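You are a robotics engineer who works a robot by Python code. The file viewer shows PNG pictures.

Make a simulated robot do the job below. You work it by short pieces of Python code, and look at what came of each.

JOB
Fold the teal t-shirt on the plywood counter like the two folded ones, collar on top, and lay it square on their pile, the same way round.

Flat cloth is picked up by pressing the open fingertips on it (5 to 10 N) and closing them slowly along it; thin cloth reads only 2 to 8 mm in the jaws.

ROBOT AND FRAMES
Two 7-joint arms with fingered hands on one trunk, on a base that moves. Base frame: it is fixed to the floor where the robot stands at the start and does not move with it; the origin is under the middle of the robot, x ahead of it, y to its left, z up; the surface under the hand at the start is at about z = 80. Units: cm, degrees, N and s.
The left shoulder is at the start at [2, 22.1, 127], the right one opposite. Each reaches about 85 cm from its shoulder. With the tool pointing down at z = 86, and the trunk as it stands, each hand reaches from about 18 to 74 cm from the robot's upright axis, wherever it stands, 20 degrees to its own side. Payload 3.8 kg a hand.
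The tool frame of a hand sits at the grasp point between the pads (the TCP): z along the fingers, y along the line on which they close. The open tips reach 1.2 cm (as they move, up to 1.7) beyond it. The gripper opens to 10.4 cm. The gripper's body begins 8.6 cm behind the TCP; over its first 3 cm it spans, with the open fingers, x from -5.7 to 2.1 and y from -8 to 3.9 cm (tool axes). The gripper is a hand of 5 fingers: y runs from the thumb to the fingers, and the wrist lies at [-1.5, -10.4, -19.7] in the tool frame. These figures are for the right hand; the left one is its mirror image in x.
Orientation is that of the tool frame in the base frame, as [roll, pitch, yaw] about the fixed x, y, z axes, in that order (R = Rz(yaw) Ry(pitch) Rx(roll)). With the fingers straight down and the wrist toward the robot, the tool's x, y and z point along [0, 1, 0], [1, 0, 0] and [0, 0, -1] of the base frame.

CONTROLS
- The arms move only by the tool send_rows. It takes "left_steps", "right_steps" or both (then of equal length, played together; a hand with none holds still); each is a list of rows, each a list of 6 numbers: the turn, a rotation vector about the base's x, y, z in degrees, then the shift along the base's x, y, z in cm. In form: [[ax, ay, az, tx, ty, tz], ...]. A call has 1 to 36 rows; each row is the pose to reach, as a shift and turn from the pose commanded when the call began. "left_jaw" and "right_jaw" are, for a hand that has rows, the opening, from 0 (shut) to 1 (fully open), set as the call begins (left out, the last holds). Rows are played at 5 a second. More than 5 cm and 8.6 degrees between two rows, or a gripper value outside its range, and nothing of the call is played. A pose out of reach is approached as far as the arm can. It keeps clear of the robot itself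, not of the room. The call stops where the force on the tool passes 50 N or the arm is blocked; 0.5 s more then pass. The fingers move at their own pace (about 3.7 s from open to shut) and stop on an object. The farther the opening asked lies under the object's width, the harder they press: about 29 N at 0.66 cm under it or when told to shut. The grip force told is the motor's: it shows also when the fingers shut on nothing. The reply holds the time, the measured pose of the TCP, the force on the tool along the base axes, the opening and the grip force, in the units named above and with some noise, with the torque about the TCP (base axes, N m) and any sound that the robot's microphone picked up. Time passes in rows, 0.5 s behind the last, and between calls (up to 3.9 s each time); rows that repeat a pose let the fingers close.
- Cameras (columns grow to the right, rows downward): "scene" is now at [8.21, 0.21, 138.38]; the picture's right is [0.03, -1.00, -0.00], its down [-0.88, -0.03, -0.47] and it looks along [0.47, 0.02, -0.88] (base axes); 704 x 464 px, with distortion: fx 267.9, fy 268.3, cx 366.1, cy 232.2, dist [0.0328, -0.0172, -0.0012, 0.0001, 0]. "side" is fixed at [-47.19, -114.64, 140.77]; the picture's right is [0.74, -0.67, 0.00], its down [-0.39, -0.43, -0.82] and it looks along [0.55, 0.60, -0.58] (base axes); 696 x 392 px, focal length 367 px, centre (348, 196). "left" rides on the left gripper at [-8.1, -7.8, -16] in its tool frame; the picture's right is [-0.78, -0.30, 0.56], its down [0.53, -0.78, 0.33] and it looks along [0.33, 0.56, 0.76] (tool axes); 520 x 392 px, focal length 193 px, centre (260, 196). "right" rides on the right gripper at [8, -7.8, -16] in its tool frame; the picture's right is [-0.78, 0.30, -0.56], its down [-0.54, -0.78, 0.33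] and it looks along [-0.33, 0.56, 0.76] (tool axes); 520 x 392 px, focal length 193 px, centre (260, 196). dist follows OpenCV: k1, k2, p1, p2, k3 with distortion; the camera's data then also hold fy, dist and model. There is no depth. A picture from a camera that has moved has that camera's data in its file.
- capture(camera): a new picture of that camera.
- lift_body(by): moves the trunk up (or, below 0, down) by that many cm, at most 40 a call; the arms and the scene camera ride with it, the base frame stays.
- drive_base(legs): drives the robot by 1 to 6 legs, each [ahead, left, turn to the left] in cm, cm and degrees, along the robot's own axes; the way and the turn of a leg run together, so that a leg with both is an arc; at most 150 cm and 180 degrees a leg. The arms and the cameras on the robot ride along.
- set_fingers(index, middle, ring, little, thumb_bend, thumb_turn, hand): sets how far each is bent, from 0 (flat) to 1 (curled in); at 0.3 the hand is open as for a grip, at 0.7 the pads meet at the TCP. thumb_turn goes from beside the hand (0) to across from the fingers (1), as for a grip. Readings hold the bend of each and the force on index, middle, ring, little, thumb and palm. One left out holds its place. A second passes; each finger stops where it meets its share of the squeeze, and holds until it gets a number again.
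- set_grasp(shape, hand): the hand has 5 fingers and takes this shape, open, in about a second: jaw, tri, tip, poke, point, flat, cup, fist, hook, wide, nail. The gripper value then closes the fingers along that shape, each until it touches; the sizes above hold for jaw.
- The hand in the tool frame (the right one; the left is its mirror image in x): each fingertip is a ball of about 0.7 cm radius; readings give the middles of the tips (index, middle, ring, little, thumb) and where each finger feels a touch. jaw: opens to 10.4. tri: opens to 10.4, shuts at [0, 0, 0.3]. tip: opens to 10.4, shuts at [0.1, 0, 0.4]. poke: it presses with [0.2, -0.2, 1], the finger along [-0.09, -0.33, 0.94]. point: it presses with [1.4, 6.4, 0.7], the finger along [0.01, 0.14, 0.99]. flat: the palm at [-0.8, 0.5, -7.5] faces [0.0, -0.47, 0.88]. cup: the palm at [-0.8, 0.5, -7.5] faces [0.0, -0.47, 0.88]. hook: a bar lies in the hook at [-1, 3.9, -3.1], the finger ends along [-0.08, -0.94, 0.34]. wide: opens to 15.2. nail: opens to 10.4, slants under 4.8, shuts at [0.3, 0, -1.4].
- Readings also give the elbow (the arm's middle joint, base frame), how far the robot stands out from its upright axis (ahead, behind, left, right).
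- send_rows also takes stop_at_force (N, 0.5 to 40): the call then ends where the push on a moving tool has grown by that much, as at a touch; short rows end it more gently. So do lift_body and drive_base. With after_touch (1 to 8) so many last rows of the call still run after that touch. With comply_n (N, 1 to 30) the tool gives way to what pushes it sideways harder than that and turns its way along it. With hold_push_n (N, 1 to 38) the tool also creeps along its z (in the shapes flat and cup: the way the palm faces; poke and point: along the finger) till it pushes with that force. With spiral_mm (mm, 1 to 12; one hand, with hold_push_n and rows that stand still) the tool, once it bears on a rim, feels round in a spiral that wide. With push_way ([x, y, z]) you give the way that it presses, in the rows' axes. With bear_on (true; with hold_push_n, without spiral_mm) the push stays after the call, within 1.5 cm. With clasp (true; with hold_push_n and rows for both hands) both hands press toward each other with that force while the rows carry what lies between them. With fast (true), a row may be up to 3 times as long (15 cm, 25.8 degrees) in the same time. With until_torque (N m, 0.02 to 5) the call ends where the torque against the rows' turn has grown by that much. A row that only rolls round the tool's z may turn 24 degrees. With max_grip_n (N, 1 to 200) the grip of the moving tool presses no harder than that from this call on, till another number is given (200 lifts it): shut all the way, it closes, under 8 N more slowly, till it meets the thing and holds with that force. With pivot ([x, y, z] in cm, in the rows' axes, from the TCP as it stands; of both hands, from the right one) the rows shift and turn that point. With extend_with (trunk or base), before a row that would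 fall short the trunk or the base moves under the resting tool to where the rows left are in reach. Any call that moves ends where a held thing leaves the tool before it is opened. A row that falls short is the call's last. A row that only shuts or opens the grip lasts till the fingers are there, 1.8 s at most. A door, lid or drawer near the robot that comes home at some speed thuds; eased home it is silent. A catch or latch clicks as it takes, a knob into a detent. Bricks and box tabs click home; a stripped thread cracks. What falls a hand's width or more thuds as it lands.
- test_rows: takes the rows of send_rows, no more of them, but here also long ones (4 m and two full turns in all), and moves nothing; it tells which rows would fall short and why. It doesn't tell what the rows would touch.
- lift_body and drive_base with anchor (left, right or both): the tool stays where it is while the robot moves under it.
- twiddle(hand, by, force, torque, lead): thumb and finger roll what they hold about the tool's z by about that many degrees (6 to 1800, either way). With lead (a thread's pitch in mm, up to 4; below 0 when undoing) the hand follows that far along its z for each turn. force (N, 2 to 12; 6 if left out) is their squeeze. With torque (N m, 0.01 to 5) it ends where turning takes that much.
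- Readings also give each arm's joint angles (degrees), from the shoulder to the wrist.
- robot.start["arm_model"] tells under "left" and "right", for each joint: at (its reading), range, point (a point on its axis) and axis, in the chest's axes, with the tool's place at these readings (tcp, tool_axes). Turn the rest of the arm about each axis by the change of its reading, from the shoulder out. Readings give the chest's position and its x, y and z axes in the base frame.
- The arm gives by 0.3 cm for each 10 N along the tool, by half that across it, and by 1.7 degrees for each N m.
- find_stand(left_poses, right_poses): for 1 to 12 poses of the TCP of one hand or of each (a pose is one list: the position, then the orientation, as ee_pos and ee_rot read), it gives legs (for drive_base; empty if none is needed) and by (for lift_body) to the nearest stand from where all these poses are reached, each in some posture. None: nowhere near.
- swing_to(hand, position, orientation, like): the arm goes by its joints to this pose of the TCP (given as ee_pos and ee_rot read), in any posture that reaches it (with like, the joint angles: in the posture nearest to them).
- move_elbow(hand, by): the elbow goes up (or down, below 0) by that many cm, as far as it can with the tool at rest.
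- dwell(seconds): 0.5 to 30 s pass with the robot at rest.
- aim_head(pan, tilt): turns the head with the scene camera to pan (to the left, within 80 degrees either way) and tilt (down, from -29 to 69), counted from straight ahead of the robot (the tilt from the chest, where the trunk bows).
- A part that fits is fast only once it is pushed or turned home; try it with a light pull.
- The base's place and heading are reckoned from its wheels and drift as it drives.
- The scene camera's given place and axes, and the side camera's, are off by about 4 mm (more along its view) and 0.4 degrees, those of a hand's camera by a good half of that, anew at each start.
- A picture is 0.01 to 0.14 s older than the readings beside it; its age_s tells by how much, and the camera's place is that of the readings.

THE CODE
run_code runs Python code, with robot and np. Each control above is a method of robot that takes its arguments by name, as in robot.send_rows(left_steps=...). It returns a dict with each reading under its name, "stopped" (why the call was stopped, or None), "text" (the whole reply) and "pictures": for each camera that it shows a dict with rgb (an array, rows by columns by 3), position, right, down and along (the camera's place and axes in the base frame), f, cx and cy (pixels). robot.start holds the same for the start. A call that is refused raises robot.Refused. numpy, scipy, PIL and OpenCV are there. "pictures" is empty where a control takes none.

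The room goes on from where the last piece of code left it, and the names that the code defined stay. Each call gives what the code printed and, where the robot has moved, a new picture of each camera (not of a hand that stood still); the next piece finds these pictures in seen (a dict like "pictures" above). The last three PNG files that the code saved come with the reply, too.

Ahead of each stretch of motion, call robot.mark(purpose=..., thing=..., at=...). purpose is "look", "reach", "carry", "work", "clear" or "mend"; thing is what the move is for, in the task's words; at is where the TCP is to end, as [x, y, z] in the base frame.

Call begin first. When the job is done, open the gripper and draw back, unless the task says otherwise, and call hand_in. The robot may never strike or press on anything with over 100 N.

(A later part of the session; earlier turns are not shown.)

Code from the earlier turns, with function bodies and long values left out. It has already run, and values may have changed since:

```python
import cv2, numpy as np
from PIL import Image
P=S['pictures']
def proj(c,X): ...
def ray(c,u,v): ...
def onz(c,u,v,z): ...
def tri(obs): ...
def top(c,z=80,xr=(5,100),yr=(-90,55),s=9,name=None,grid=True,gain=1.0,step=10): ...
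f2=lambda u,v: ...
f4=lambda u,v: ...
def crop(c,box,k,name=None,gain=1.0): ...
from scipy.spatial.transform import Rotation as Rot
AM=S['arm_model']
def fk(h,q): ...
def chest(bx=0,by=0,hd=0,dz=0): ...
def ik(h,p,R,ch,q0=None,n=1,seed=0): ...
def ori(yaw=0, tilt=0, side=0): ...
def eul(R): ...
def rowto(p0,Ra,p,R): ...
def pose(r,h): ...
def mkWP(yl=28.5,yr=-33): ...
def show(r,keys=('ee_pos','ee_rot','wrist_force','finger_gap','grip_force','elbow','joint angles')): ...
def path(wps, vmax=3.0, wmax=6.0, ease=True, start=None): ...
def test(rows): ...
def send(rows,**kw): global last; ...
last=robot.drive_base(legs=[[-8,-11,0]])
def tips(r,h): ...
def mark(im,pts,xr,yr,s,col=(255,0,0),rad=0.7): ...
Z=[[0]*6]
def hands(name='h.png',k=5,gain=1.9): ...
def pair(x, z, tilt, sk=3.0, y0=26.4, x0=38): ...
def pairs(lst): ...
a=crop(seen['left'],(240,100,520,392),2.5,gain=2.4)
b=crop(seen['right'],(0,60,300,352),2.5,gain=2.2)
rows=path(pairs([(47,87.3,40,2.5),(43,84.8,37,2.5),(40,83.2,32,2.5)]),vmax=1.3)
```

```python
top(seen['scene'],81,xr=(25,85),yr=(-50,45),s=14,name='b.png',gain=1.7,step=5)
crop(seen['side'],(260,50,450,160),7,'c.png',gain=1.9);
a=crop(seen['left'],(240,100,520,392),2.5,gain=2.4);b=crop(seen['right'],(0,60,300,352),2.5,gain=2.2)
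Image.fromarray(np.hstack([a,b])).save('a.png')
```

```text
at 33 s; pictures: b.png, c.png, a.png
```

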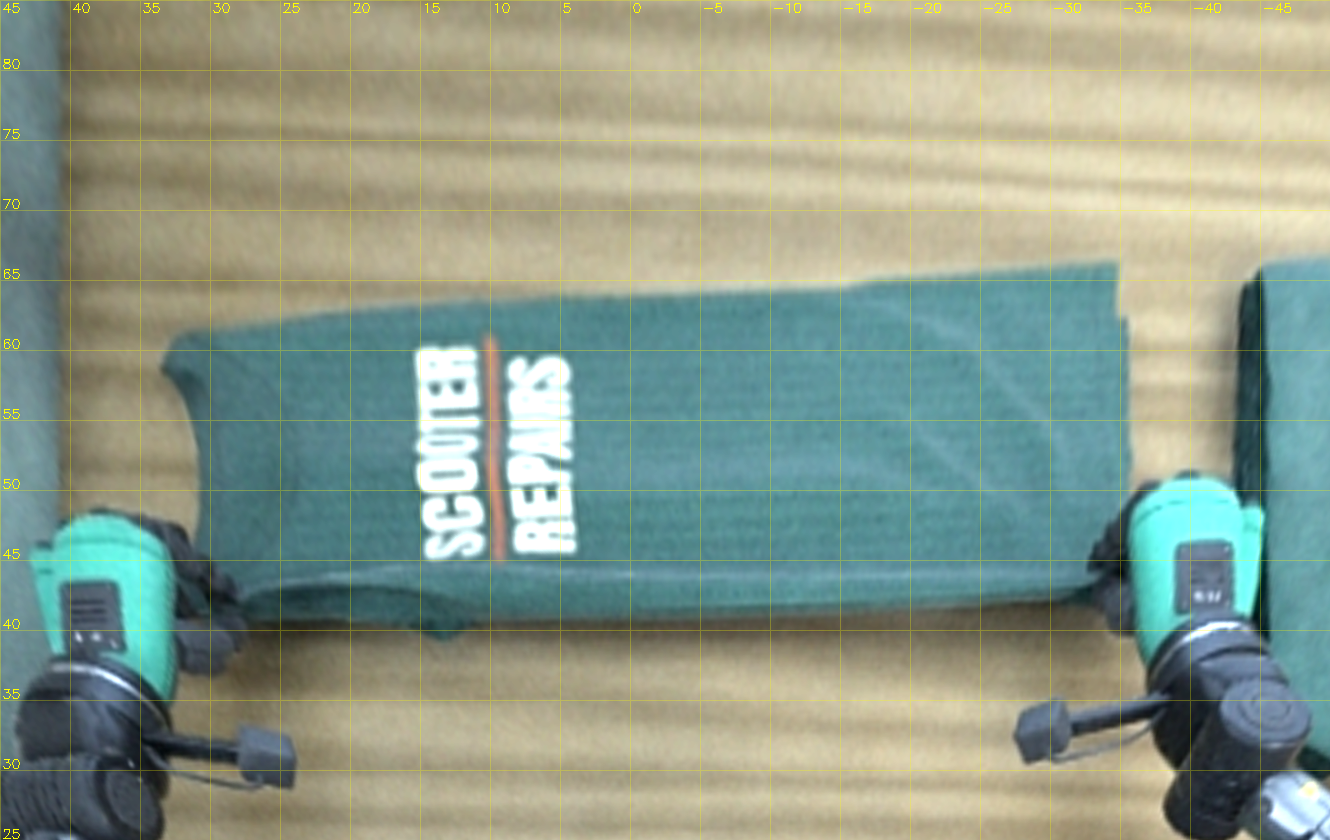

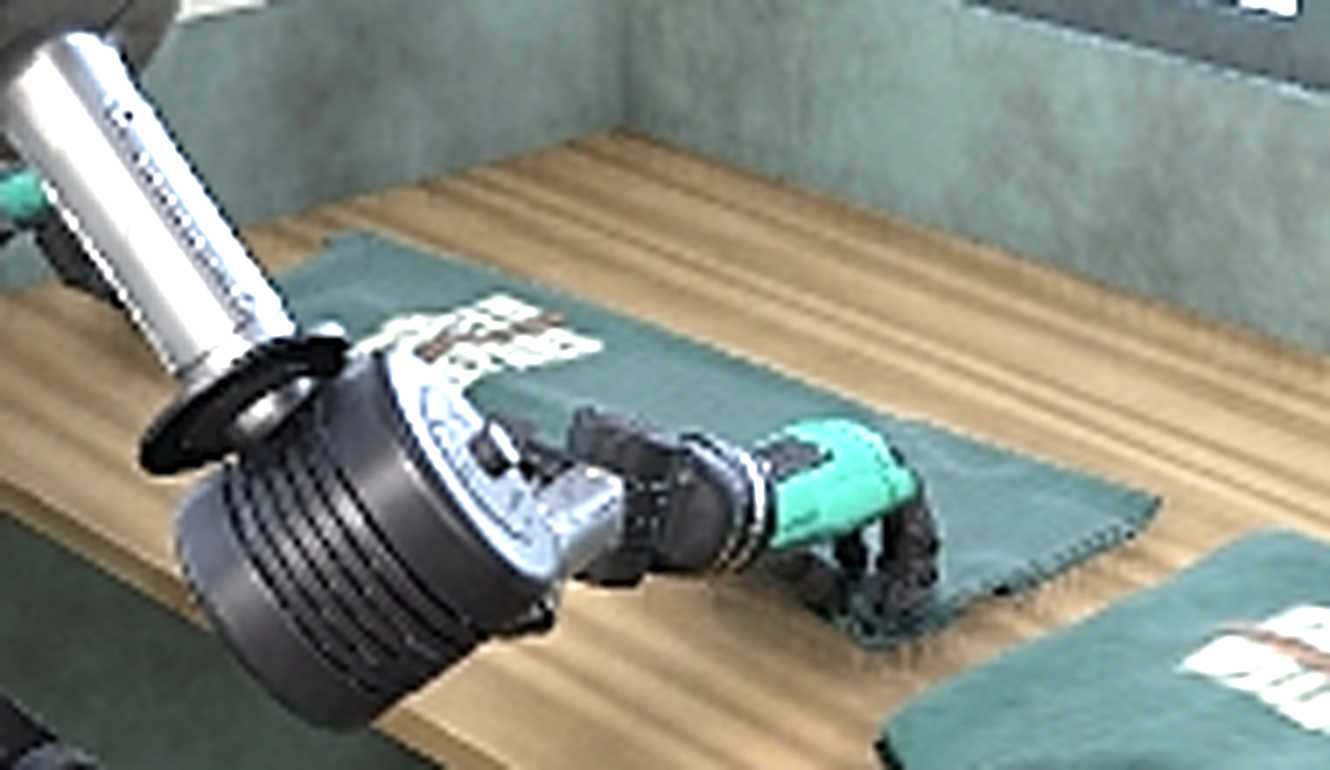

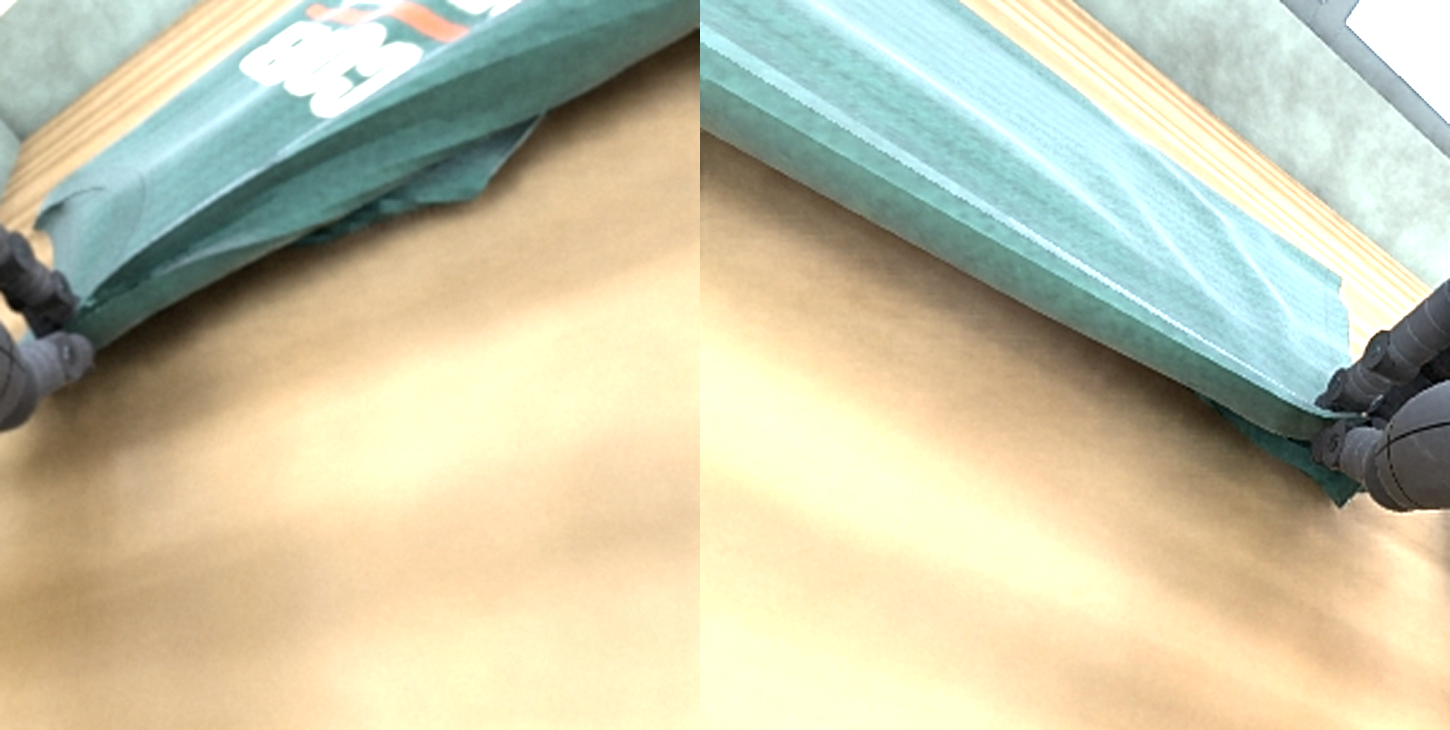

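```python
a=crop(robot.capture(camera='right')['pictures']['right'],(180,170,300,280),7,gain=2.0)
b=crop(seen['side'],(360,105,435,150),8,gain=2.2)
im=np.zeros((770,1440,3),np.uint8);im[:,:840]=a;im[:360,840:]=b
Image.fromarray(im).save('a.png')
rc=seen['right'];print(onz(rc,257,262,80.3),onz(rc,200,216,80.3),onz(rc,264,257,80.3))
print(tri([(rc,257,262),(seen['side'],260+875/7,50+643/7)]))
lc=seen['left'];print(onz(lc,240+485/2.5,100+200/2.5,80.3),onz(lc,240+545/2.5,100+113/2.5,80.3))
crop(lc,(220,60,520,270),4.5,'b.png',gain=2.2);
```

```text
[ 42.34109772 -36.31040677  80.3       ] [ 44.11096143 -28.79459337  80.3       ] [ 43.70072031 -37.33092304  80.3       ]
(array([ 41.99, -36.  ,  80.92]), [0.26, 0.26])
[39.22374091 12.56316375 80.3       ] [41.5324344   9.41990131 80.3       ]
at 33 s; pictures: a.png, b.png
```

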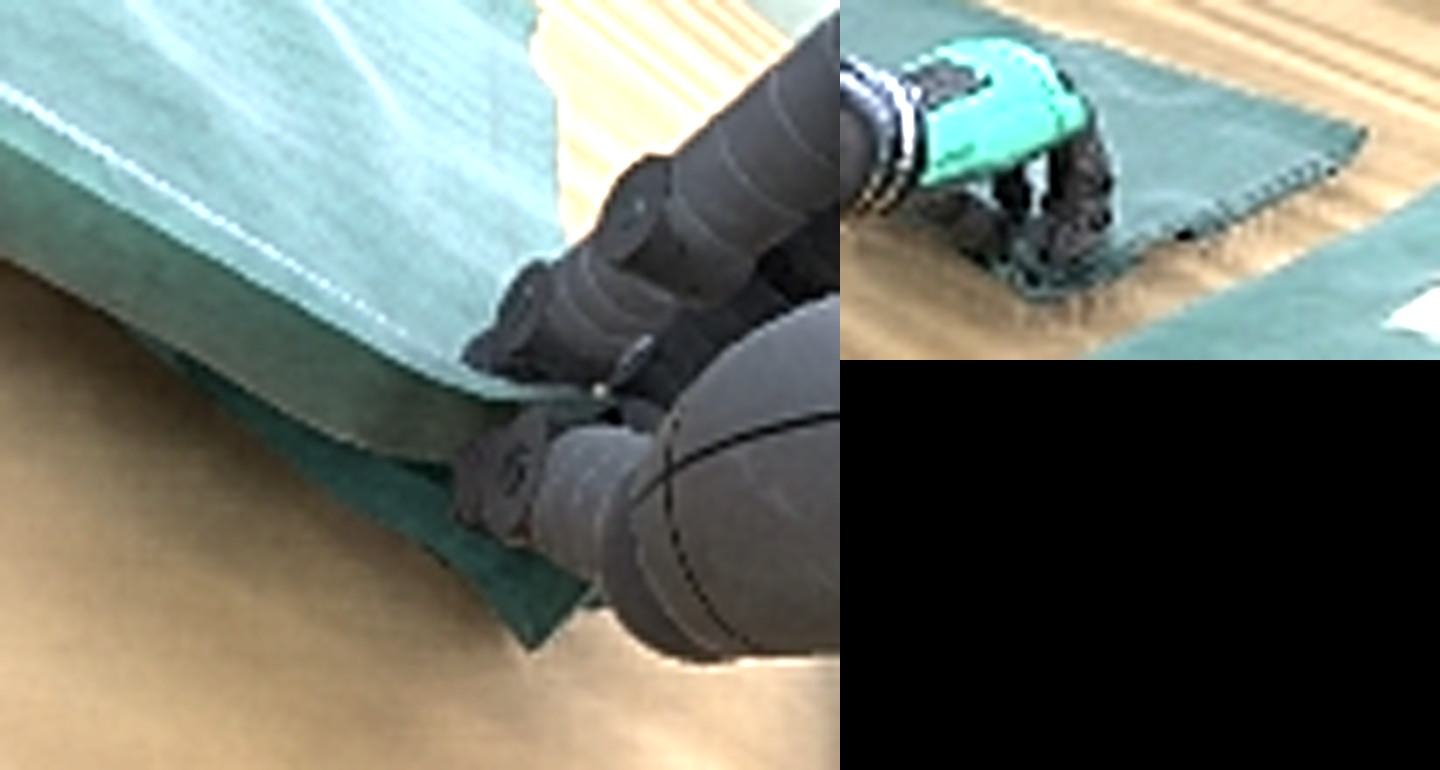

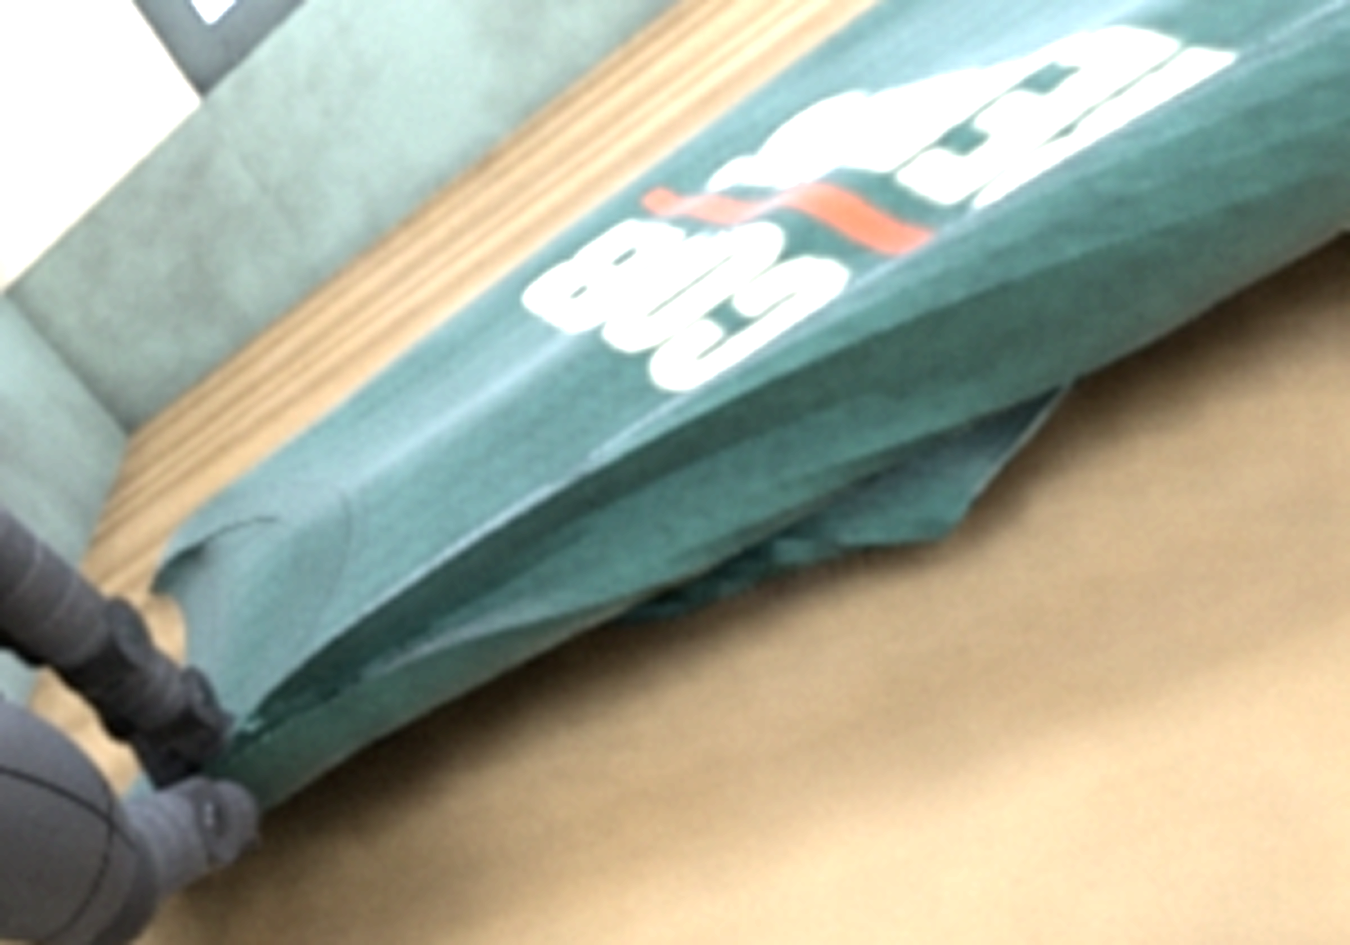

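```python
def left_from_right(Rp,x,z,sep=60.5):
    return np.array([x,Rp[1]+np.sqrt(sep**2-(x-Rp[0])**2-(z-Rp[2])**2),z])
robot.mark(purpose='work',thing='teal t-shirt',at=[40.5,25.4,95])
R1=np.array([42.7,-33.9,83.6]);R2=np.array([42.0,-33.8,84.5])
rows=path({'left':[(left_from_right(R1,42.5,90),ori(2.5,34)),(left_from_right(R2,40.5,95.5),ori(2.5,36))],
           'right':[(R1,ori(2.5,32)),(R2,ori(2.5,32))]},vmax=2.0)
if test(rows): send(rows)
top(robot.capture(camera='scene')['pictures']['scene'],81,xr=(25,85),yr=(-50,45),s=14,name='b.png',gain=1.7,step=5);
```

```text
9 rows: every row is in reach
t 35.2 stopped: None | base [-8.18, -11.2, -0.1] out [52.0, 39.0, 43.0, 51.0] chest [-10.09, -11.08, 127.04]
  left {'ee_pos': [40.5, 25.63, 95.52], 'ee_rot': [144.1, 0.2, 92.3], 'wrist_force': [0.2, -1.1, -0.4], 'finger_gap': 0.0, 'grip_force': 28.7, 'elbow': [-12.01, 22.7, 100.7], 'joint angles': [-16.6, 21.9, 17.1, 117.3, 29.7, -30.0, -3.2]}
  right {'ee_pos': [41.98, -33.79, 84.49], 'ee_rot': [147.8, -0.1, 92.4], 'wrist_force': [0.2, 0.9, 0.1], 'finger_gap': 0.0, 'grip_force': 29.0, 'elbow': [-2.69, -54.09, 106.6], 'joint angles': [5.7, 49.3, -40.8, 104.6, -36.2, -34.7, 87.5]}
   ["left joints allow a turn about the tool's z of: [300.0, -20.0]", "right joints allow a turn about the tool's z of: [190.0, -310.0]"]
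at 35 s; pictures: scene, right, left, side, b.png
```

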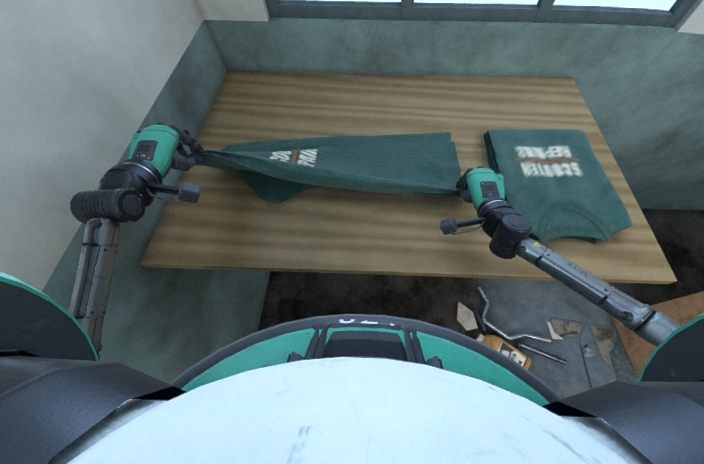

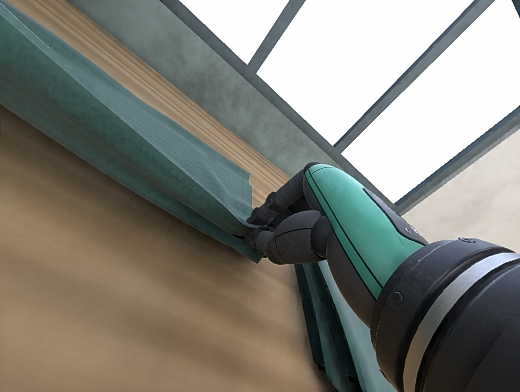

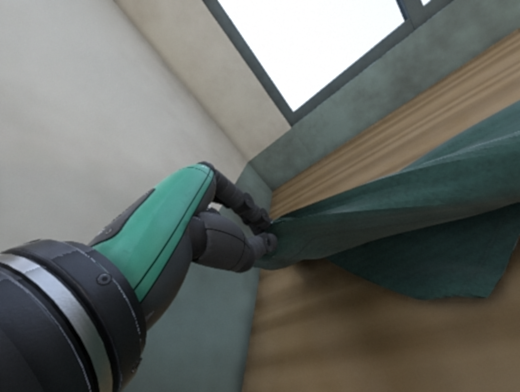

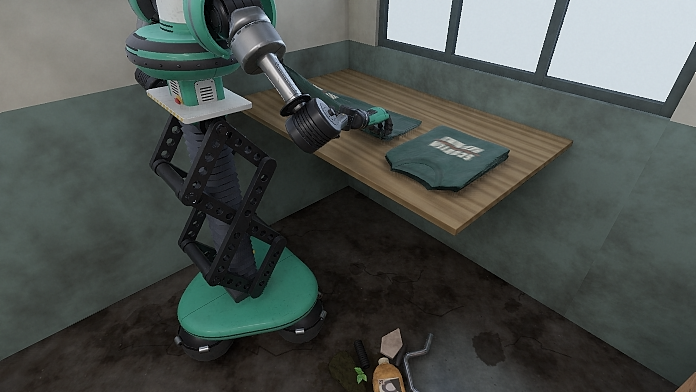

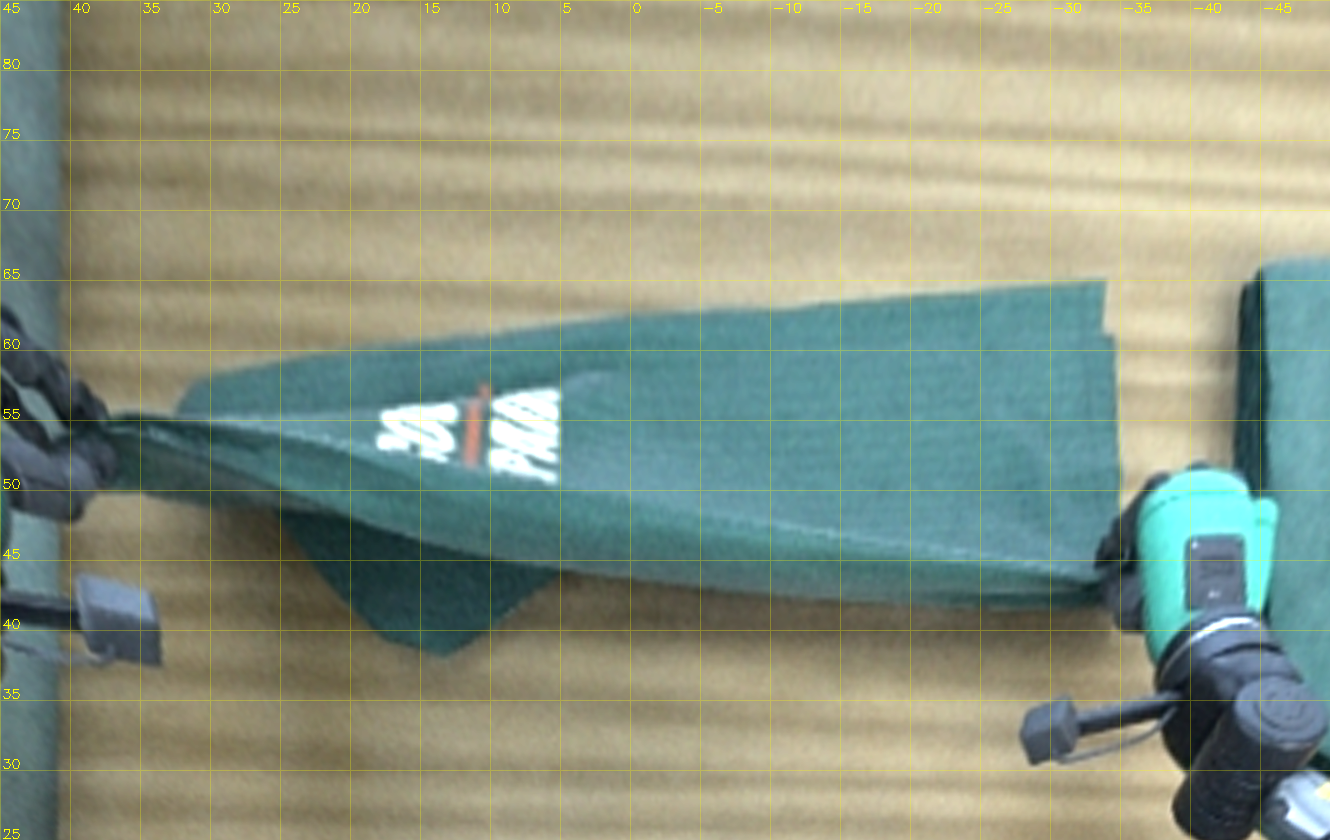

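```python
robot.mark(purpose='work',thing='teal t-shirt',at=[31.5,26,83.2])
R1=np.array([41,-33.9,84.7]);R2=np.array([39.6,-34.0,84.2]);R3=np.array([38.6,-34.1,83.1])
rows=path({'left':[(left_from_right(R1,37.3,94),ori(4,35)),(left_from_right(R2,33.8,88.5),ori(6,33)),(left_from_right(R3,31.5,83.1),ori(7,30))],
           'right':[(R1,ori(4,32)),(R2,ori(6,31)),(R3,ori(7,30))]},vmax=1.5)
if test(rows): send(rows)
top(robot.capture(camera='scene')['pictures']['scene'],81,xr=(20,80),yr=(-50,45),s=14,name='b.png',gain=1.7,step=5);
```

```text
13 rows: every row is in reach
t 38.3 stopped: None | base [-8.18, -11.2, -0.1] out [49.0, 39.0, 44.0, 53.0] chest [-10.1, -11.1, 127.08]
  left {'ee_pos': [31.5, 25.98, 83.12], 'ee_rot': [150.0, -0.2, 97.0], 'wrist_force': [0.3, -0.5, -0.2], 'finger_gap': 0.0, 'grip_force': 29.6, 'elbow': [-19.11, 19.19, 102.01], 'joint angles': [-31.2, 14.8, 16.0, 112.2, 26.6, -15.7, -6.2]}
  right {'ee_pos': [38.54, -34.14, 83.09], 'ee_rot': [149.9, 0.2, 96.8], 'wrist_force': [0.1, 0.9, 0.2], 'finger_gap': 0.0, 'grip_force': 29.1, 'elbow': [-4.2, -55.8, 108.31], 'joint angles': [1.2, 54.2, -40.8, 107.4, -38.5, -31.2, 90.8]}
   ["left joints allow a turn about the tool's z of: [60.0, -20.0]", "right joints allow a turn about the tool's z of: [180.0, -300.0]"]
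at 38 s; pictures: scene, right, left, side, b.png
```

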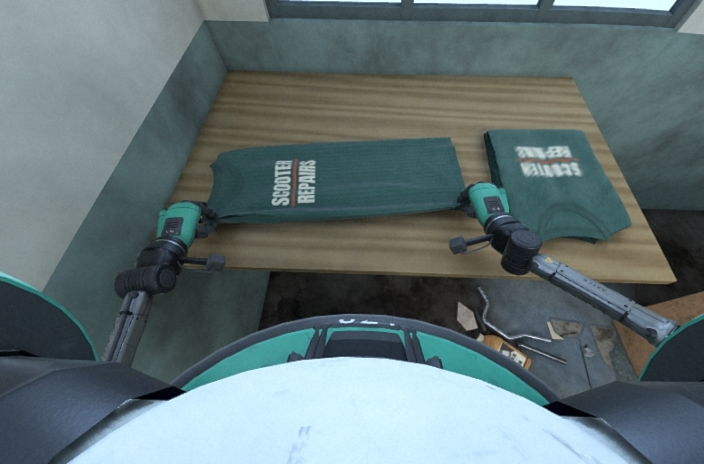

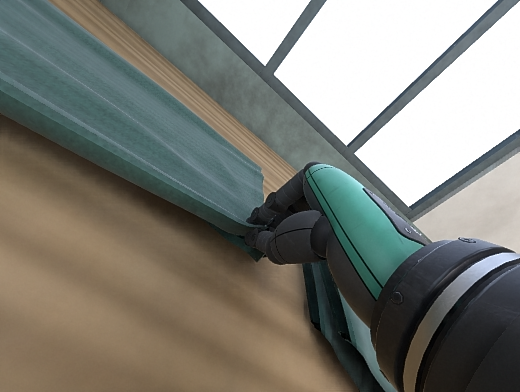

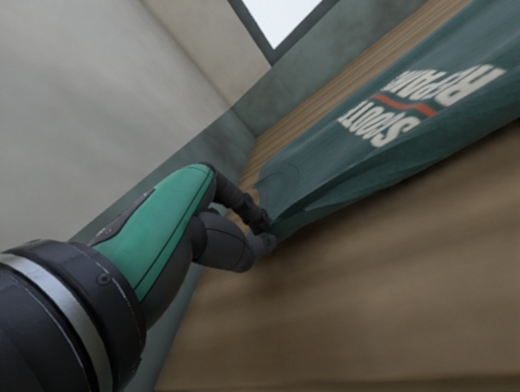

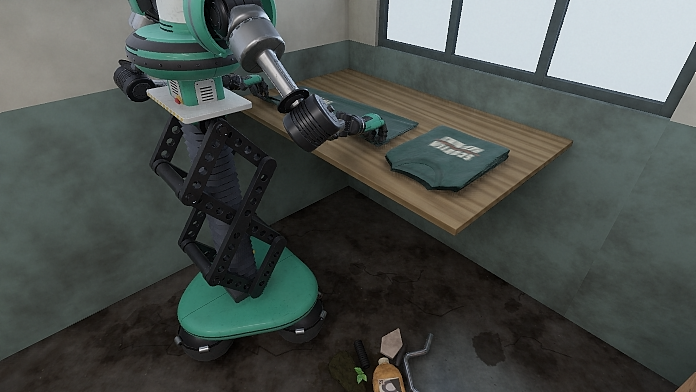

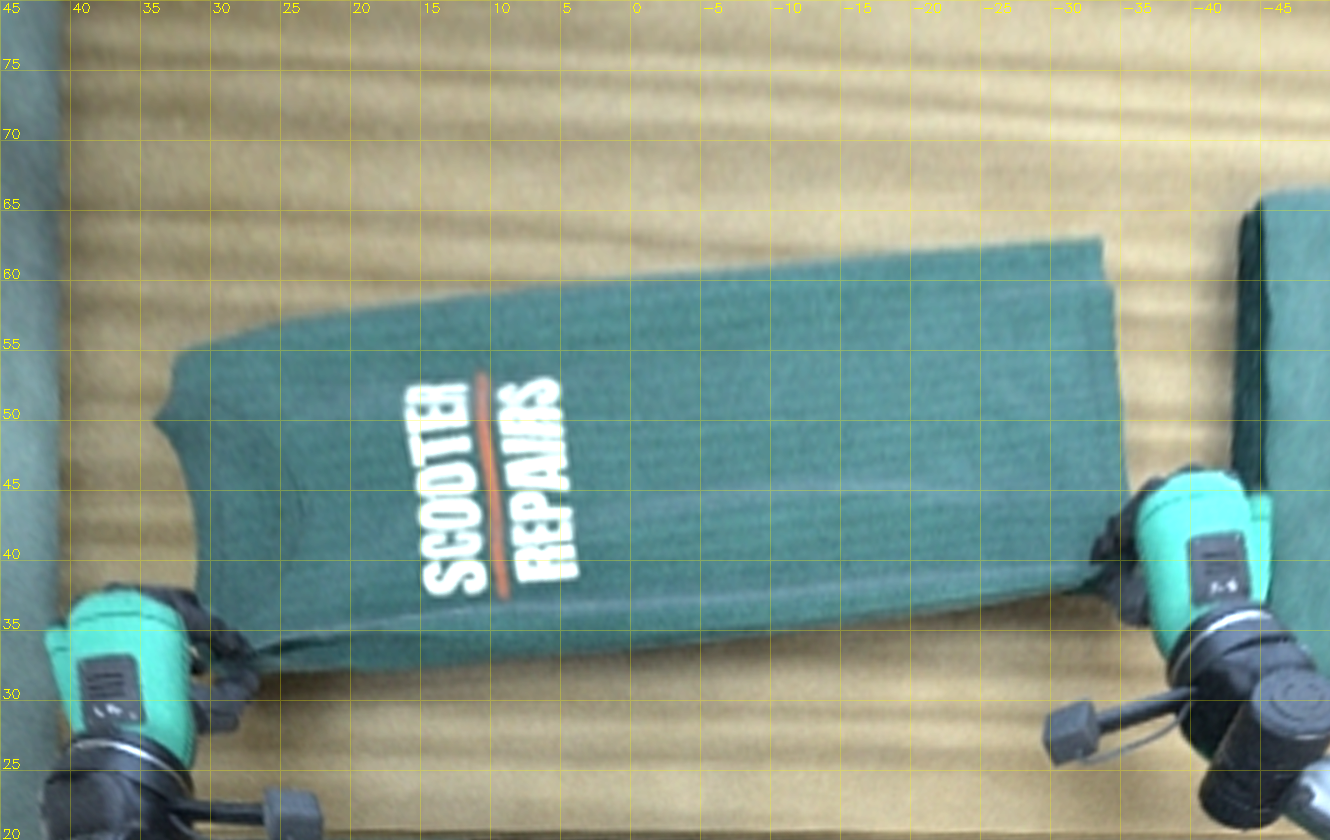

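```python
def ori2(yaw=0,tilt=0,side=0):
    # side>0: fingers point to the hand's left (about the closing axis)
    return ori(yaw,tilt,side)
def wrist(h,p,R): return np.array(p)+R@np.array([1.5 if h=='left' else -1.5,-10.4,-19.7])
def shoulder(h,b):
    c,Rc=chest(*b);return c+Rc@np.array([3.98,22.11 if h=='left' else -22.11,0])
def reach(h,p,R,b): return round(float(np.linalg.norm(wrist(h,p,R)-shoulder(h,b))),1)
GL,GR=(57.3,-1.8,82),(35.9,-4.0,82)
for b in [(-8,-11,0,0),(-2,-11,0,-8),(0,-8,0,-8),(3,-10,0,-8),(3,-10,0,0),(3,-10,-10,-8),(0,-10,0,-10)]:
    for yaw in (-84,-70):
        RL,RR=ori(yaw,0,-6),ori(yaw,0,6)
        print(b,yaw,reach('left',GL,RL,b),reach('right',GR,RR,b),ik('left',GL,RL,chest(*b),last['left_joint angles'])[0],ik('right',GR,RR,chest(*b),last['right_joint angles'])[0])
print()
for b in [(0,-17,-35,-10),(3,-19,-30,-10),(3,-18,-25,-10),(6,-16,-18,-10),(3,-18,-25,-15)]:
    for yaw,tl in ((0,0),(-15,0),(-15,15),(0,15)):
        print(b,yaw,tl,reach('left',(62,-46.7,86),ori(yaw,tl,-6),b),reach('right',(62,-68,86),ori(yaw,tl,6),b))
# scissor joints, from the side picture at the start
for (u,v) in [(455,435),(320,320),(240,515),(480,660)]:
    o,d=ray(P['side'],120+u/3,v/3)
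    print([(o+d*(y-o[1])/d[1]).round(1) for y in (-8,-11,-14)])
```

```text
(-8, -11, 0, 0) -84 70.5 59.7 (np.float64(6.7), array([ 66.,   2., -48.,  11.,  85., -66., -89.]), array([ 21.,  10., 116.])) (np.float64(0.0), array([  42.,  -22.,  -58.,   44.,   -5., -108.,  138.]), array([ 12., -20., 108.]))
(-8, -11, 0, 0) -70 68.0 57.4 (np.float64(4.73), array([ 65.,   2., -46.,  11.,  84., -59., -78.]), array([ 21.,  10., 116.])) (np.float64(0.0), array([  28.,  -22.,  -46.,   57.,  -31., -103.,  117.]), array([  8., -20., 104.]))
(-2, -11, 0, -8) -84 62.3 53.0 (np.float64(0.0), array([ 68.,  -1.,  -9.,  15.,  46., -82., -85.]), array([ 28.,  10., 110.])) (np.float64(4.51), array([  12.,  -22.,  -43.,   83.,  -45., -114.,  116.]), array([  7., -20.,  93.]))
(-2, -11, 0, -8) -70 59.7 50.6 (np.float64(0.0), array([ 56.,  12., -35.,  44.,  69., -74., -59.]), array([ 25.,  16., 104.])) (np.float64(1.26), array([  13.,  -22.,  -46.,   84.,  -47., -114.,  104.]), array([  7., -20.,  94.]))
(0, -8, 0, -8) -84 60.5 49.6 (np.float64(0.0), array([ 57.,   4., -25.,  38.,  59., -84., -72.]), array([ 27.,  15., 104.])) (np.float64(3.44), array([   4.,  -22.,  -41.,   91.,  -54., -114.,  110.]), array([  5., -17.,  93.]))
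(0, -8, 0, -8) -70 58.0 47.3 (np.float64(0.0), array([ 53.,  14., -40.,  54.,  70., -73., -51.]), array([ 26.,  19., 102.])) (np.float64(0.15), array([   5.,  -22.,  -44.,   92.,  -54., -114.,   98.]), array([  6., -17.,  93.]))
(3, -10, 0, -8) -84 57.5 49.5 (np.float64(0.0), array([ 50.,  14., -34.,  56.,  70., -83., -64.]), array([ 28.,  18., 102.])) (np.float64(4.23), array([  -1.,  -22.,  -46.,   94.,  -56., -114.,  112.]), array([  6., -19.,  93.]))
(3, -10, 0, -8) -70 55.0 47.2 (np.float64(0.0), array([ 45.,  19., -36.,  67.,  68., -75., -48.]), array([ 26.,  20., 100.])) (np.float64(1.0), array([   1.,  -22.,  -48.,   94.,  -56., -114.,  101.]), array([  6., -19.,  93.]))
(3, -10, 0, 0) -84 60.4 52.8 (np.float64(0.0), array([ 50.,   9., -36.,  39.,  70., -75., -76.]), array([ 28.,  15., 109.])) (np.float64(0.43), array([   7.,  -22.,  -46.,   76.,  -45., -114.,  125.]), array([ 10., -19., 101.]))
(3, -10, 0, 0) -70 58.0 50.7 (np.float64(0.0), array([ 41.,  12., -29.,  54.,  61., -71., -60.]), array([ 25.,  17., 106.])) (np.float64(0.0), array([   3.,  -20.,  -47.,   82.,  -50., -108.,  111.]), array([  7., -20., 100.]))
(3, -10, -10, -8) -84 53.9 51.6 (np.float64(0.0), array([ 37.,  23., -20.,  71.,  65., -87., -60.]), array([28., 19., 98.])) (np.float64(4.4), array([   3.,  -22.,  -54.,   89.,  -50., -114.,  113.]), array([  5., -20.,  93.]))
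(3, -10, -10, -8) -70 51.4 49.3 (np.float64(0.0), array([ 33.,  29., -23.,  80.,  66., -77., -44.]), array([27., 21., 98.])) (np.float64(1.23), array([   5.,  -22.,  -57.,   89.,  -50., -114.,  102.]), array([  6., -20.,  93.]))
(0, -10, 0, -10) -84 59.8 50.5 (np.float64(0.0), array([ 57.,   9., -30.,  43.,  66., -85., -69.]), array([ 27.,  15., 102.])) (np.float64(5.23), array([   5.,  -22.,  -44.,   92.,  -53., -114.,  110.]), array([  5., -19.,  91.]))
(0, -10, 0, -10) -70 57.3 48.1 (np.float64(0.0), array([ 49.,  11., -25.,  57.,  58., -81., -53.]), array([25., 16., 99.])) (np.float64(1.95), array([   6.,  -22.,  -46.,   93.,  -54., -114.,   99.]), array([  6., -19.,  91.]))

(0, -17, -35, -10) 0 0 58.1 72.8
(0, -17, -35, -10) -15 0 57.1 71.0
(0, -17, -35, -10) -15 15 54.1 67.1
(0, -17, -35, -10) 0 15 56.0 69.4
(3, -19, -30, -10) 0 0 56.6 67.3
(3, -19, -30, -10) -15 0 55.5 65.5
(3, -19, -30, -10) -15 15 52.5 61.8
(3, -19, -30, -10) 0 15 54.5 64.0
(3, -18, -25, -10) 0 0 59.1 65.9
(3, -18, -25, -10) -15 0 58.1 64.1
(3, -18, -25, -10) -15 15 55.1 60.4
(3, -18, -25, -10) 0 15 57.1 62.7
(6, -16, -18, -10) 0 0 61.2 61.9
(6, -16, -18, -10) -15 0 60.0 59.9
(6, -16, -18, -10) -15 15 57.1 56.3
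(6, -16, -18, -10) 0 15 59.3 58.9
(3, -18, -25, -15) 0 0 58.4 65.2
(3, -18, -25, -15) -15 0 57.3 63.4
(3, -18, -25, -15) -15 15 53.9 59.3
(3, -18, -25, -15) 0 15 56.0 61.7
[array([12.5, -8. , 79.5]), array([ 10.8, -11. ,  81.2]), array([  9.1, -14. ,  82.9])]
[array([-1.4, -8. , 97.6]), array([ -2.7, -11. ,  98.8]), array([ -4., -14., 100.])]
[array([-14.5,  -8. ,  79.3]), array([-15.4, -11. ,  81. ]), array([-16.3, -14. ,  82.7])]
[array([11.7, -8. , 45.2]), array([ 10.1, -11. ,  47.9]), array([  8.4, -14. ,  50.5])]
at 38 s; pictures: none, as the robot has not moved
```

```python
def family(h,p,R,b,n=14):
    o=[r for r in ik(h,p,R,chest(*b),n=n) if r[0]<0.05]
    m=AM[h];lo,hi=np.array(m['range']).T
    o=[(float(np.minimum(r[1]-lo,hi-r[1]).min()),r[1].astype(int).tolist(),r[2].astype(int).tolist()) for r in o]
    o.sort(key=lambda x:-x[0]);return o
for b in [(1,-9,0,-8),(1,-6,0,-8),(2,-10,5,-14)]:
  for yaw in (-84,-70):
    print(b,yaw)
    for r in family('right',GR,ori(yaw,0,6),b)[:4]: print('   ',r)
```

```text
(1, -9, 0, -8) -84
    (10.0, [85, -8, -113, 85, -101, 105, 2], [31, -24, 114])
    (1.0, [74, -5, -103, 85, -114, 114, -1], [30, -26, 110])
    (1.0, [74, -5, -103, 85, -114, 114, -1], [30, -26, 110])
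(1, -9, 0, -8) -70
    (9.0, [82, -4, -111, 92, -112, 106, -8], [31, -26, 113])
    (1.0, [73, -1, -103, 92, 56, -114, 168], [30, -27, 109])
    (1.0, [73, -1, -103, 92, -124, 114, -12], [30, -27, 109])
    (1.0, [73, -1, -103, 92, -124, 114, -12], [30, -27, 109])
(1, -6, 0, -8) -84
    (11.0, [86, -2, -114, 91, -102, 104, 3], [32, -24, 115])
    (1.0, [75, 1, -104, 91, -114, 114, 0], [31, -26, 110])
(1, -6, 0, -8) -70
    (10.0, [84, 1, -112, 98, -113, 105, -7], [32, -26, 114])
    (1.0, [73, 4, -103, 98, 56, -114, 168], [31, -27, 109])
    (1.0, [2, -20, -44, 98, 124, 114, -84], [5, -16, 92])
    (1.0, [73, 4, -103, 98, -124, 114, -12], [31, -27, 109])
(2, -10, 5, -14) -84
    (12.0, [98, -5, -113, 93, -87, 103, 7], [34, -24, 115])
    (1.0, [86, -1, -104, 93, -99, 114, 7], [34, -26, 109])
    (1.0, [86, -1, -104, 93, -99, 114, 7], [34, -26, 109])
(2, -10, 5, -14) -70
    (10.0, [95, -2, -111, 100, -98, 105, -1], [35, -26, 114])
    (1.0, [86, 1, -104, 100, -107, 114, -3], [35, -27, 109])
    (1.0, [86, 1, -104, 100, -107, 114, -3], [35, -27, 109])
at 38 s; pictures: none, as the robot has not moved
```

```python
def curbase():
    b=last['robot x, y, heading'];return (b[0],b[1],b[2],last['chest position'][2]-127.1)
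def emu(p,R,b):
    c=curbase();Rz=Rot.from_euler('z',c[2]-b[2],degrees=True).as_matrix()
    return Rz@(np.array(p,float)-[b[0],b[1],b[3]])+[c[0],c[1],c[3]],Rz@R
def tseq(seq):
    # seq: [(base,(pL,RL),(pR,RR))]
    rows={'left_steps':[rowto(*pose(last,'left'),*emu(*s[1],s[0])) for s in seq],'right_steps':[rowto(*pose(last,'right'),*emu(*s[2],s[0])) for s in seq]}
    return test(rows)
c0=curbase()
up=(c0,((30,24,94),ori(0,15)),((36,-32,94),ori(0,15)))
for b in [(-3,-6,-10,-12),(-3,-3,-10,-10),(0,-4,-10,-8),(0,-6,0,-8),(-4,0,-15,-10)]:
    for yr,yl in [(-84,-84),(-72,-80),(-60,-75)]:
        print(b,yr,yl,end=' ')
        tseq([up,(b,((50,10,95),ori(-40,5,-6)),((38,-20,95),ori(-30,5,6))),(b,((57.3,-1.8,90),ori(yl,0,-6)),((35.9,-4,90),ori(yr,0,6))),(b,(GL,ori(yl,0,-6)),(GR,ori(yr,0,6)))])
```

```text
(-3, -6, -10, -12) -84 -84 4 rows: every row is in reach
(-3, -6, -10, -12) -72 -80 4 rows: every row is in reach
(-3, -6, -10, -12) -60 -75 4 rows: every row is in reach
(-3, -3, -10, -10) -84 -84 4 rows: every row is in reach
(-3, -3, -10, -10) -72 -80 4 rows: every row is in reach
(-3, -3, -10, -10) -60 -75 4 rows: every row is in reach
(0, -4, -10, -8) -84 -84 4 rows: every row is in reach
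(0, -4, -10, -8) -72 -80 4 rows: every row is in reach
(0, -4, -10, -8) -60 -75 4 rows: every row is in reach
(0, -6, 0, -8) -84 -84 4 rows: right hand would fall short: row 3, 4 (row 3: joint 6, 7 at its end (1 is at the shoulder); short by 3.0 cm and 10.0 degrees; another posture of the arm reaches the last pose; with extend_with the robot looks for a place from which the rows are in reach)
(0, -6, 0, -8) -72 -80 4 rows: every row is in reach
(0, -6, 0, -8) -60 -75 4 rows: every row is in reach
(-4, 0, -15, -10) -84 -84 4 rows: every row is in reach
(-4, 0, -15, -10) -72 -80 4 rows: every row is in reach
(-4, 0, -15, -10) -60 -75 4 rows: every row is in reach
at 39 s; pictures: scene, side
```

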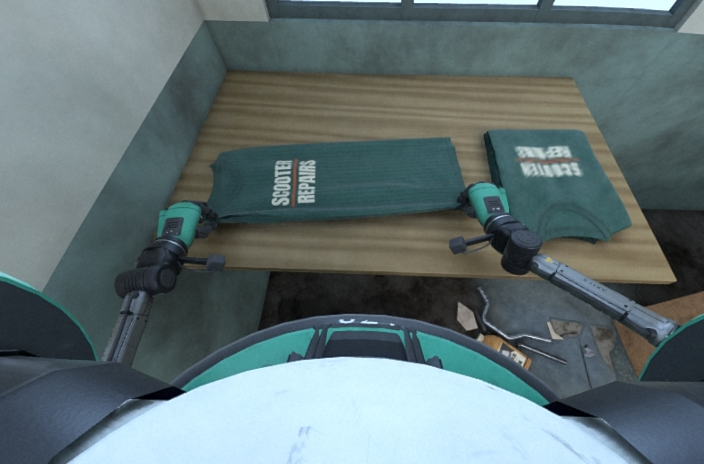

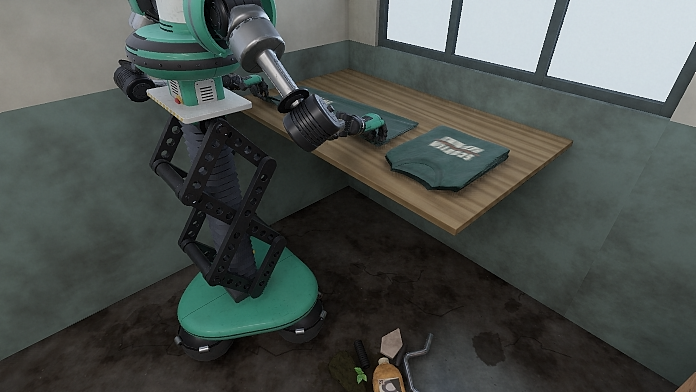

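```python
HW=10.7
def duo(c,yaw,z,tilt=0,dl=0,dr=0,side=6):
    # c: middle of the two TCPs; yaw: of the packet (0: fold line along y, left hand at +y)
    a=np.radians(yaw);n=np.array([-np.sin(a),np.cos(a),0]);c=np.array([c[0],c[1],z])
    return (c+HW*n,ori(yaw+dl,tilt,-side)),(c-HW*n,ori(yaw+dr,tilt,side))
B1=(-3,-6,-10,-12)
pre=[up,(B1,((50,10,95),ori(-40,5,-6)),((38,-20,95),ori(-30,5,6))),(B1,*duo((46.6,-2.9),-84,82))]
for dz in (-12,0,8):
    b=B1[:3]+(dz,)
    print('dz',dz,end=' ')
    tseq(pre+[(b,*duo((46.6,-2.9),-84,82+dz+12+6)),(b,*duo((46.6,-2.9),-84,110)),(b,*duo((46.6,-2.9),-84,119))])
```

```text
dz -12 6 rows: every row is in reach
dz 0 6 rows: every row is in reach
dz 8 6 rows: every row is in reach
at 39 s; pictures: scene, side
```

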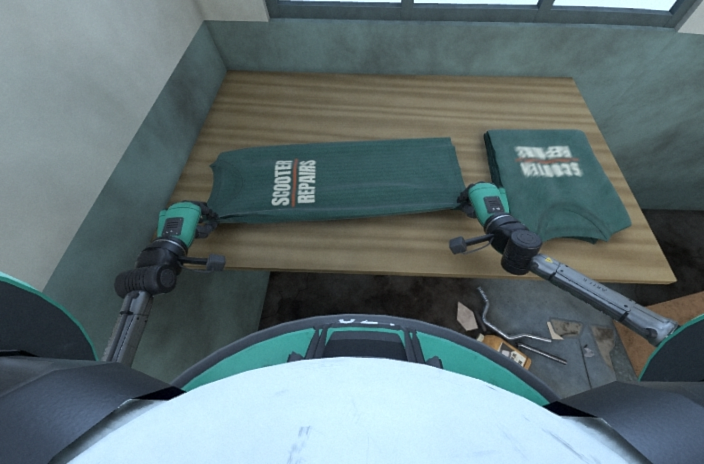

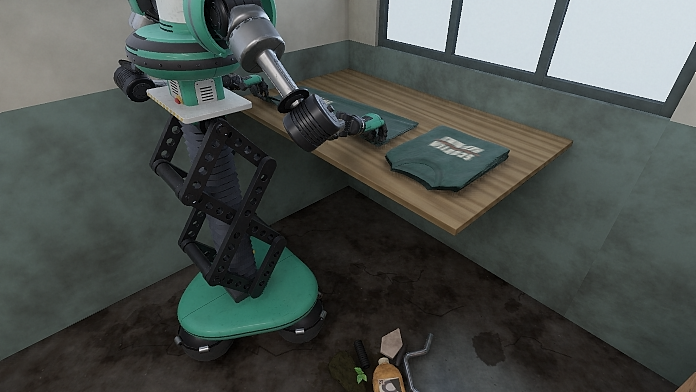

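```python
pre2=[up,(B1,*duo((46.6,-2.9),-84,82)),(B1,*duo((46.6,-2.9),-84,118)),(B1,*duo((45,-15),-35,119,10))]
PY=-57.4
for A in [(-6,-15,-35,-12),(-2,-17,-30,-12),(2,-18,-25,-12),(4,-17,-20,-14)]:
    for tl,dy in ((20,-10),(5,-10)):
        print(A,tl,end=' ')
        tseq(pre2+[(A,*duo((25,PY),0,117,tl,dy,dy)),(A,*duo((35,PY),0,110,tl,dy,dy)),(A,*duo((46,PY),0,100,tl,dy,dy)),(A,*duo((54,PY),0,92,15,dy,dy)),(A,*duo((62,PY),0,86,15,dy,dy))])
```

```text
(-6, -15, -35, -12) 20 9 rows: right hand would fall short: row 8, 9 (row 8: the arm is stretched; short by 4.8 cm and 2.0 degrees; no clear posture reaches the last pose from here; it does with the base 10.0 cm ahead and 0.0 to the left and the trunk moved by -30.0; with extend_with the robot looks for a place from which the rows are in reach)
(-6, -15, -35, -12) 5 9 rows: right hand would fall short: row 8, 9 (row 8: the arm is stretched; short by 9.3 cm and 9.0 degrees; no clear posture reaches the last pose from here; it does with the base 10.0 cm ahead and 0.0 to the left and the trunk moved by -30.0; with extend_with the robot looks for a place from which the rows are in reach)
(-2, -17, -30, -12) 20 9 rows: right hand would fall short: row 9 (row 9: the arm is stretched; short by 6.4 cm and 0.0 degrees; the last pose is in reach with the trunk moved by -15.0 cm; with extend_with the robot looks for a place from which the rows are in reach)
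(-2, -17, -30, -12) 5 9 rows: right hand would fall short: row 9 (row 9: the arm is stretched; short by 6.4 cm and 0.0 degrees; the last pose is in reach with the trunk moved by -15.0 cm; with extend_with the robot looks for a place from which the rows are in reach)
(2, -18, -25, -12) 20 9 rows: left hand would fall short: row 5, 6 (row 5: the arm would meet the other arm; short by 9.8 cm and 13.0 degrees; another posture of the arm reaches the last pose; with extend_with the robot looks for a place from which the rows are in reach)
(2, -18, -25, -12) 5 9 rows: left hand would fall short: row 5, 6 (row 5: the arm would meet the other arm; short by 9.3 cm and 12.0 degrees; another posture of the arm reaches the last pose; with extend_with the robot looks for a place from which the rows are in reach)
(4, -17, -20, -14) 20 9 rows: left hand would fall short: row 5, 6 (row 5: the arm would meet the other arm; short by 12.5 cm and 12.0 degrees; another posture of the arm reaches the last pose; with extend_with the robot looks for a place from which the rows are in reach)
(4, -17, -20, -14) 5 9 rows: left hand would fall short: row 5 (row 5: the arm would meet the other arm; short by 3.7 cm and 3.0 degrees; another posture of the arm reaches the last pose; with extend_with the robot looks for a place from which the rows are in reach)
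at 39 s; pictures: scene, side
```

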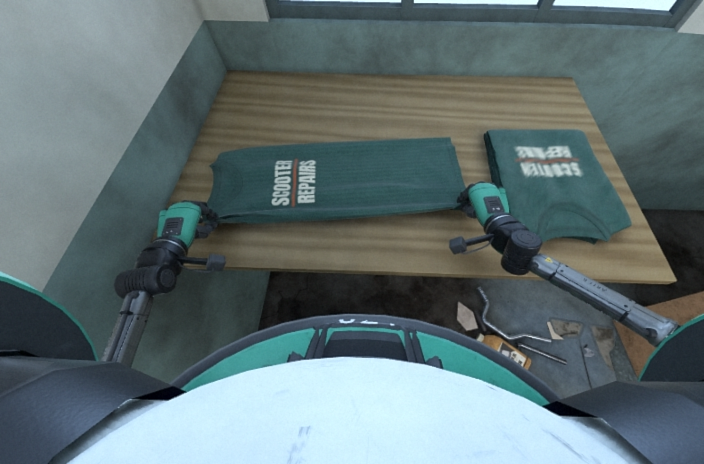

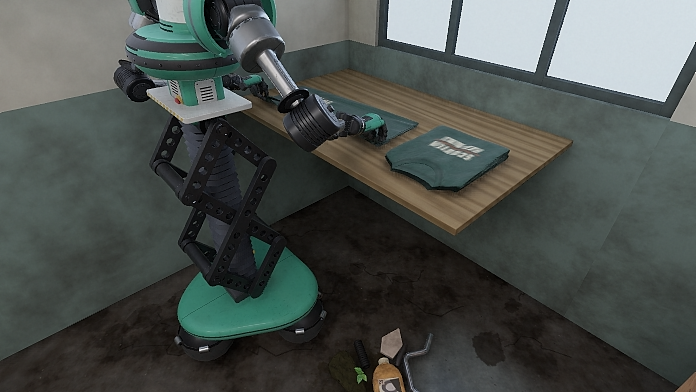

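```python
robot.mark(purpose='clear',thing='teal t-shirt',at=[27,24,94])
pl,Rl=pose(last,'left');pr,Rr_=pose(last,'right')
n=np.array([np.cos(np.radians(7)),np.sin(np.radians(7)),0]);zz=np.array([0,0,1.])
rows=path({'left':[(pl-3*n+0.1*zz,Rl),(pl-5.5*n+1.2*zz,Rl),(pl-5.5*n+10*zz+[0,-1,0],ori(0,20))],
           'right':[(pr-3*n+0.1*zz,Rr_),(pr-5.5*n+1.2*zz,Rr_),(pr-5.5*n+10*zz+[0,1,0],ori(0,20))]},vmax=1.6)
rows={k:Z*6+v for k,v in rows.items()}
if test(rows): send(rows,left_jaw=0.33,right_jaw=0.33)
top(robot.capture(camera='scene')['pictures']['scene'],81,xr=(20,80),yr=(-50,45),s=14,name='b.png',gain=1.7,step=5);
```

```text
18 rows: every row is in reach
t 43.2 stopped: None | base [-8.18, -11.2, -0.1] out [46.0, 39.0, 42.0, 57.0] chest [-10.11, -11.08, 127.12]
  left {'ee_pos': [25.99, 24.29, 93.12], 'ee_rot': [160.0, -0.1, 90.0], 'wrist_force': [-0.2, 0.2, -0.1], 'finger_gap': 3.56, 'grip_force': 0.1, 'elbow': [-23.51, 24.29, 107.49], 'joint angles': [-45.3, 24.4, 27.8, 136.7, 35.4, -38.3, 1.1]}
  right {'ee_pos': [33.05, -33.82, 93.14], 'ee_rot': [160.4, 0.1, 90.7], 'wrist_force': [0.2, -0.1, 0.1], 'finger_gap': 3.32, 'grip_force': 0.1, 'elbow': [-3.9, -60.2, 115.61], 'joint angles': [1.7, 70.6, -36.3, 134.5, -5.7, -54.6, 77.1]}
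   ["left joints allow a turn about the tool's z of: [310.0, -40.0]", "right joints allow a turn about the tool's z of: [110.0, -40.0]"]
at 43 s; pictures: scene, right, left, side, b.png
```

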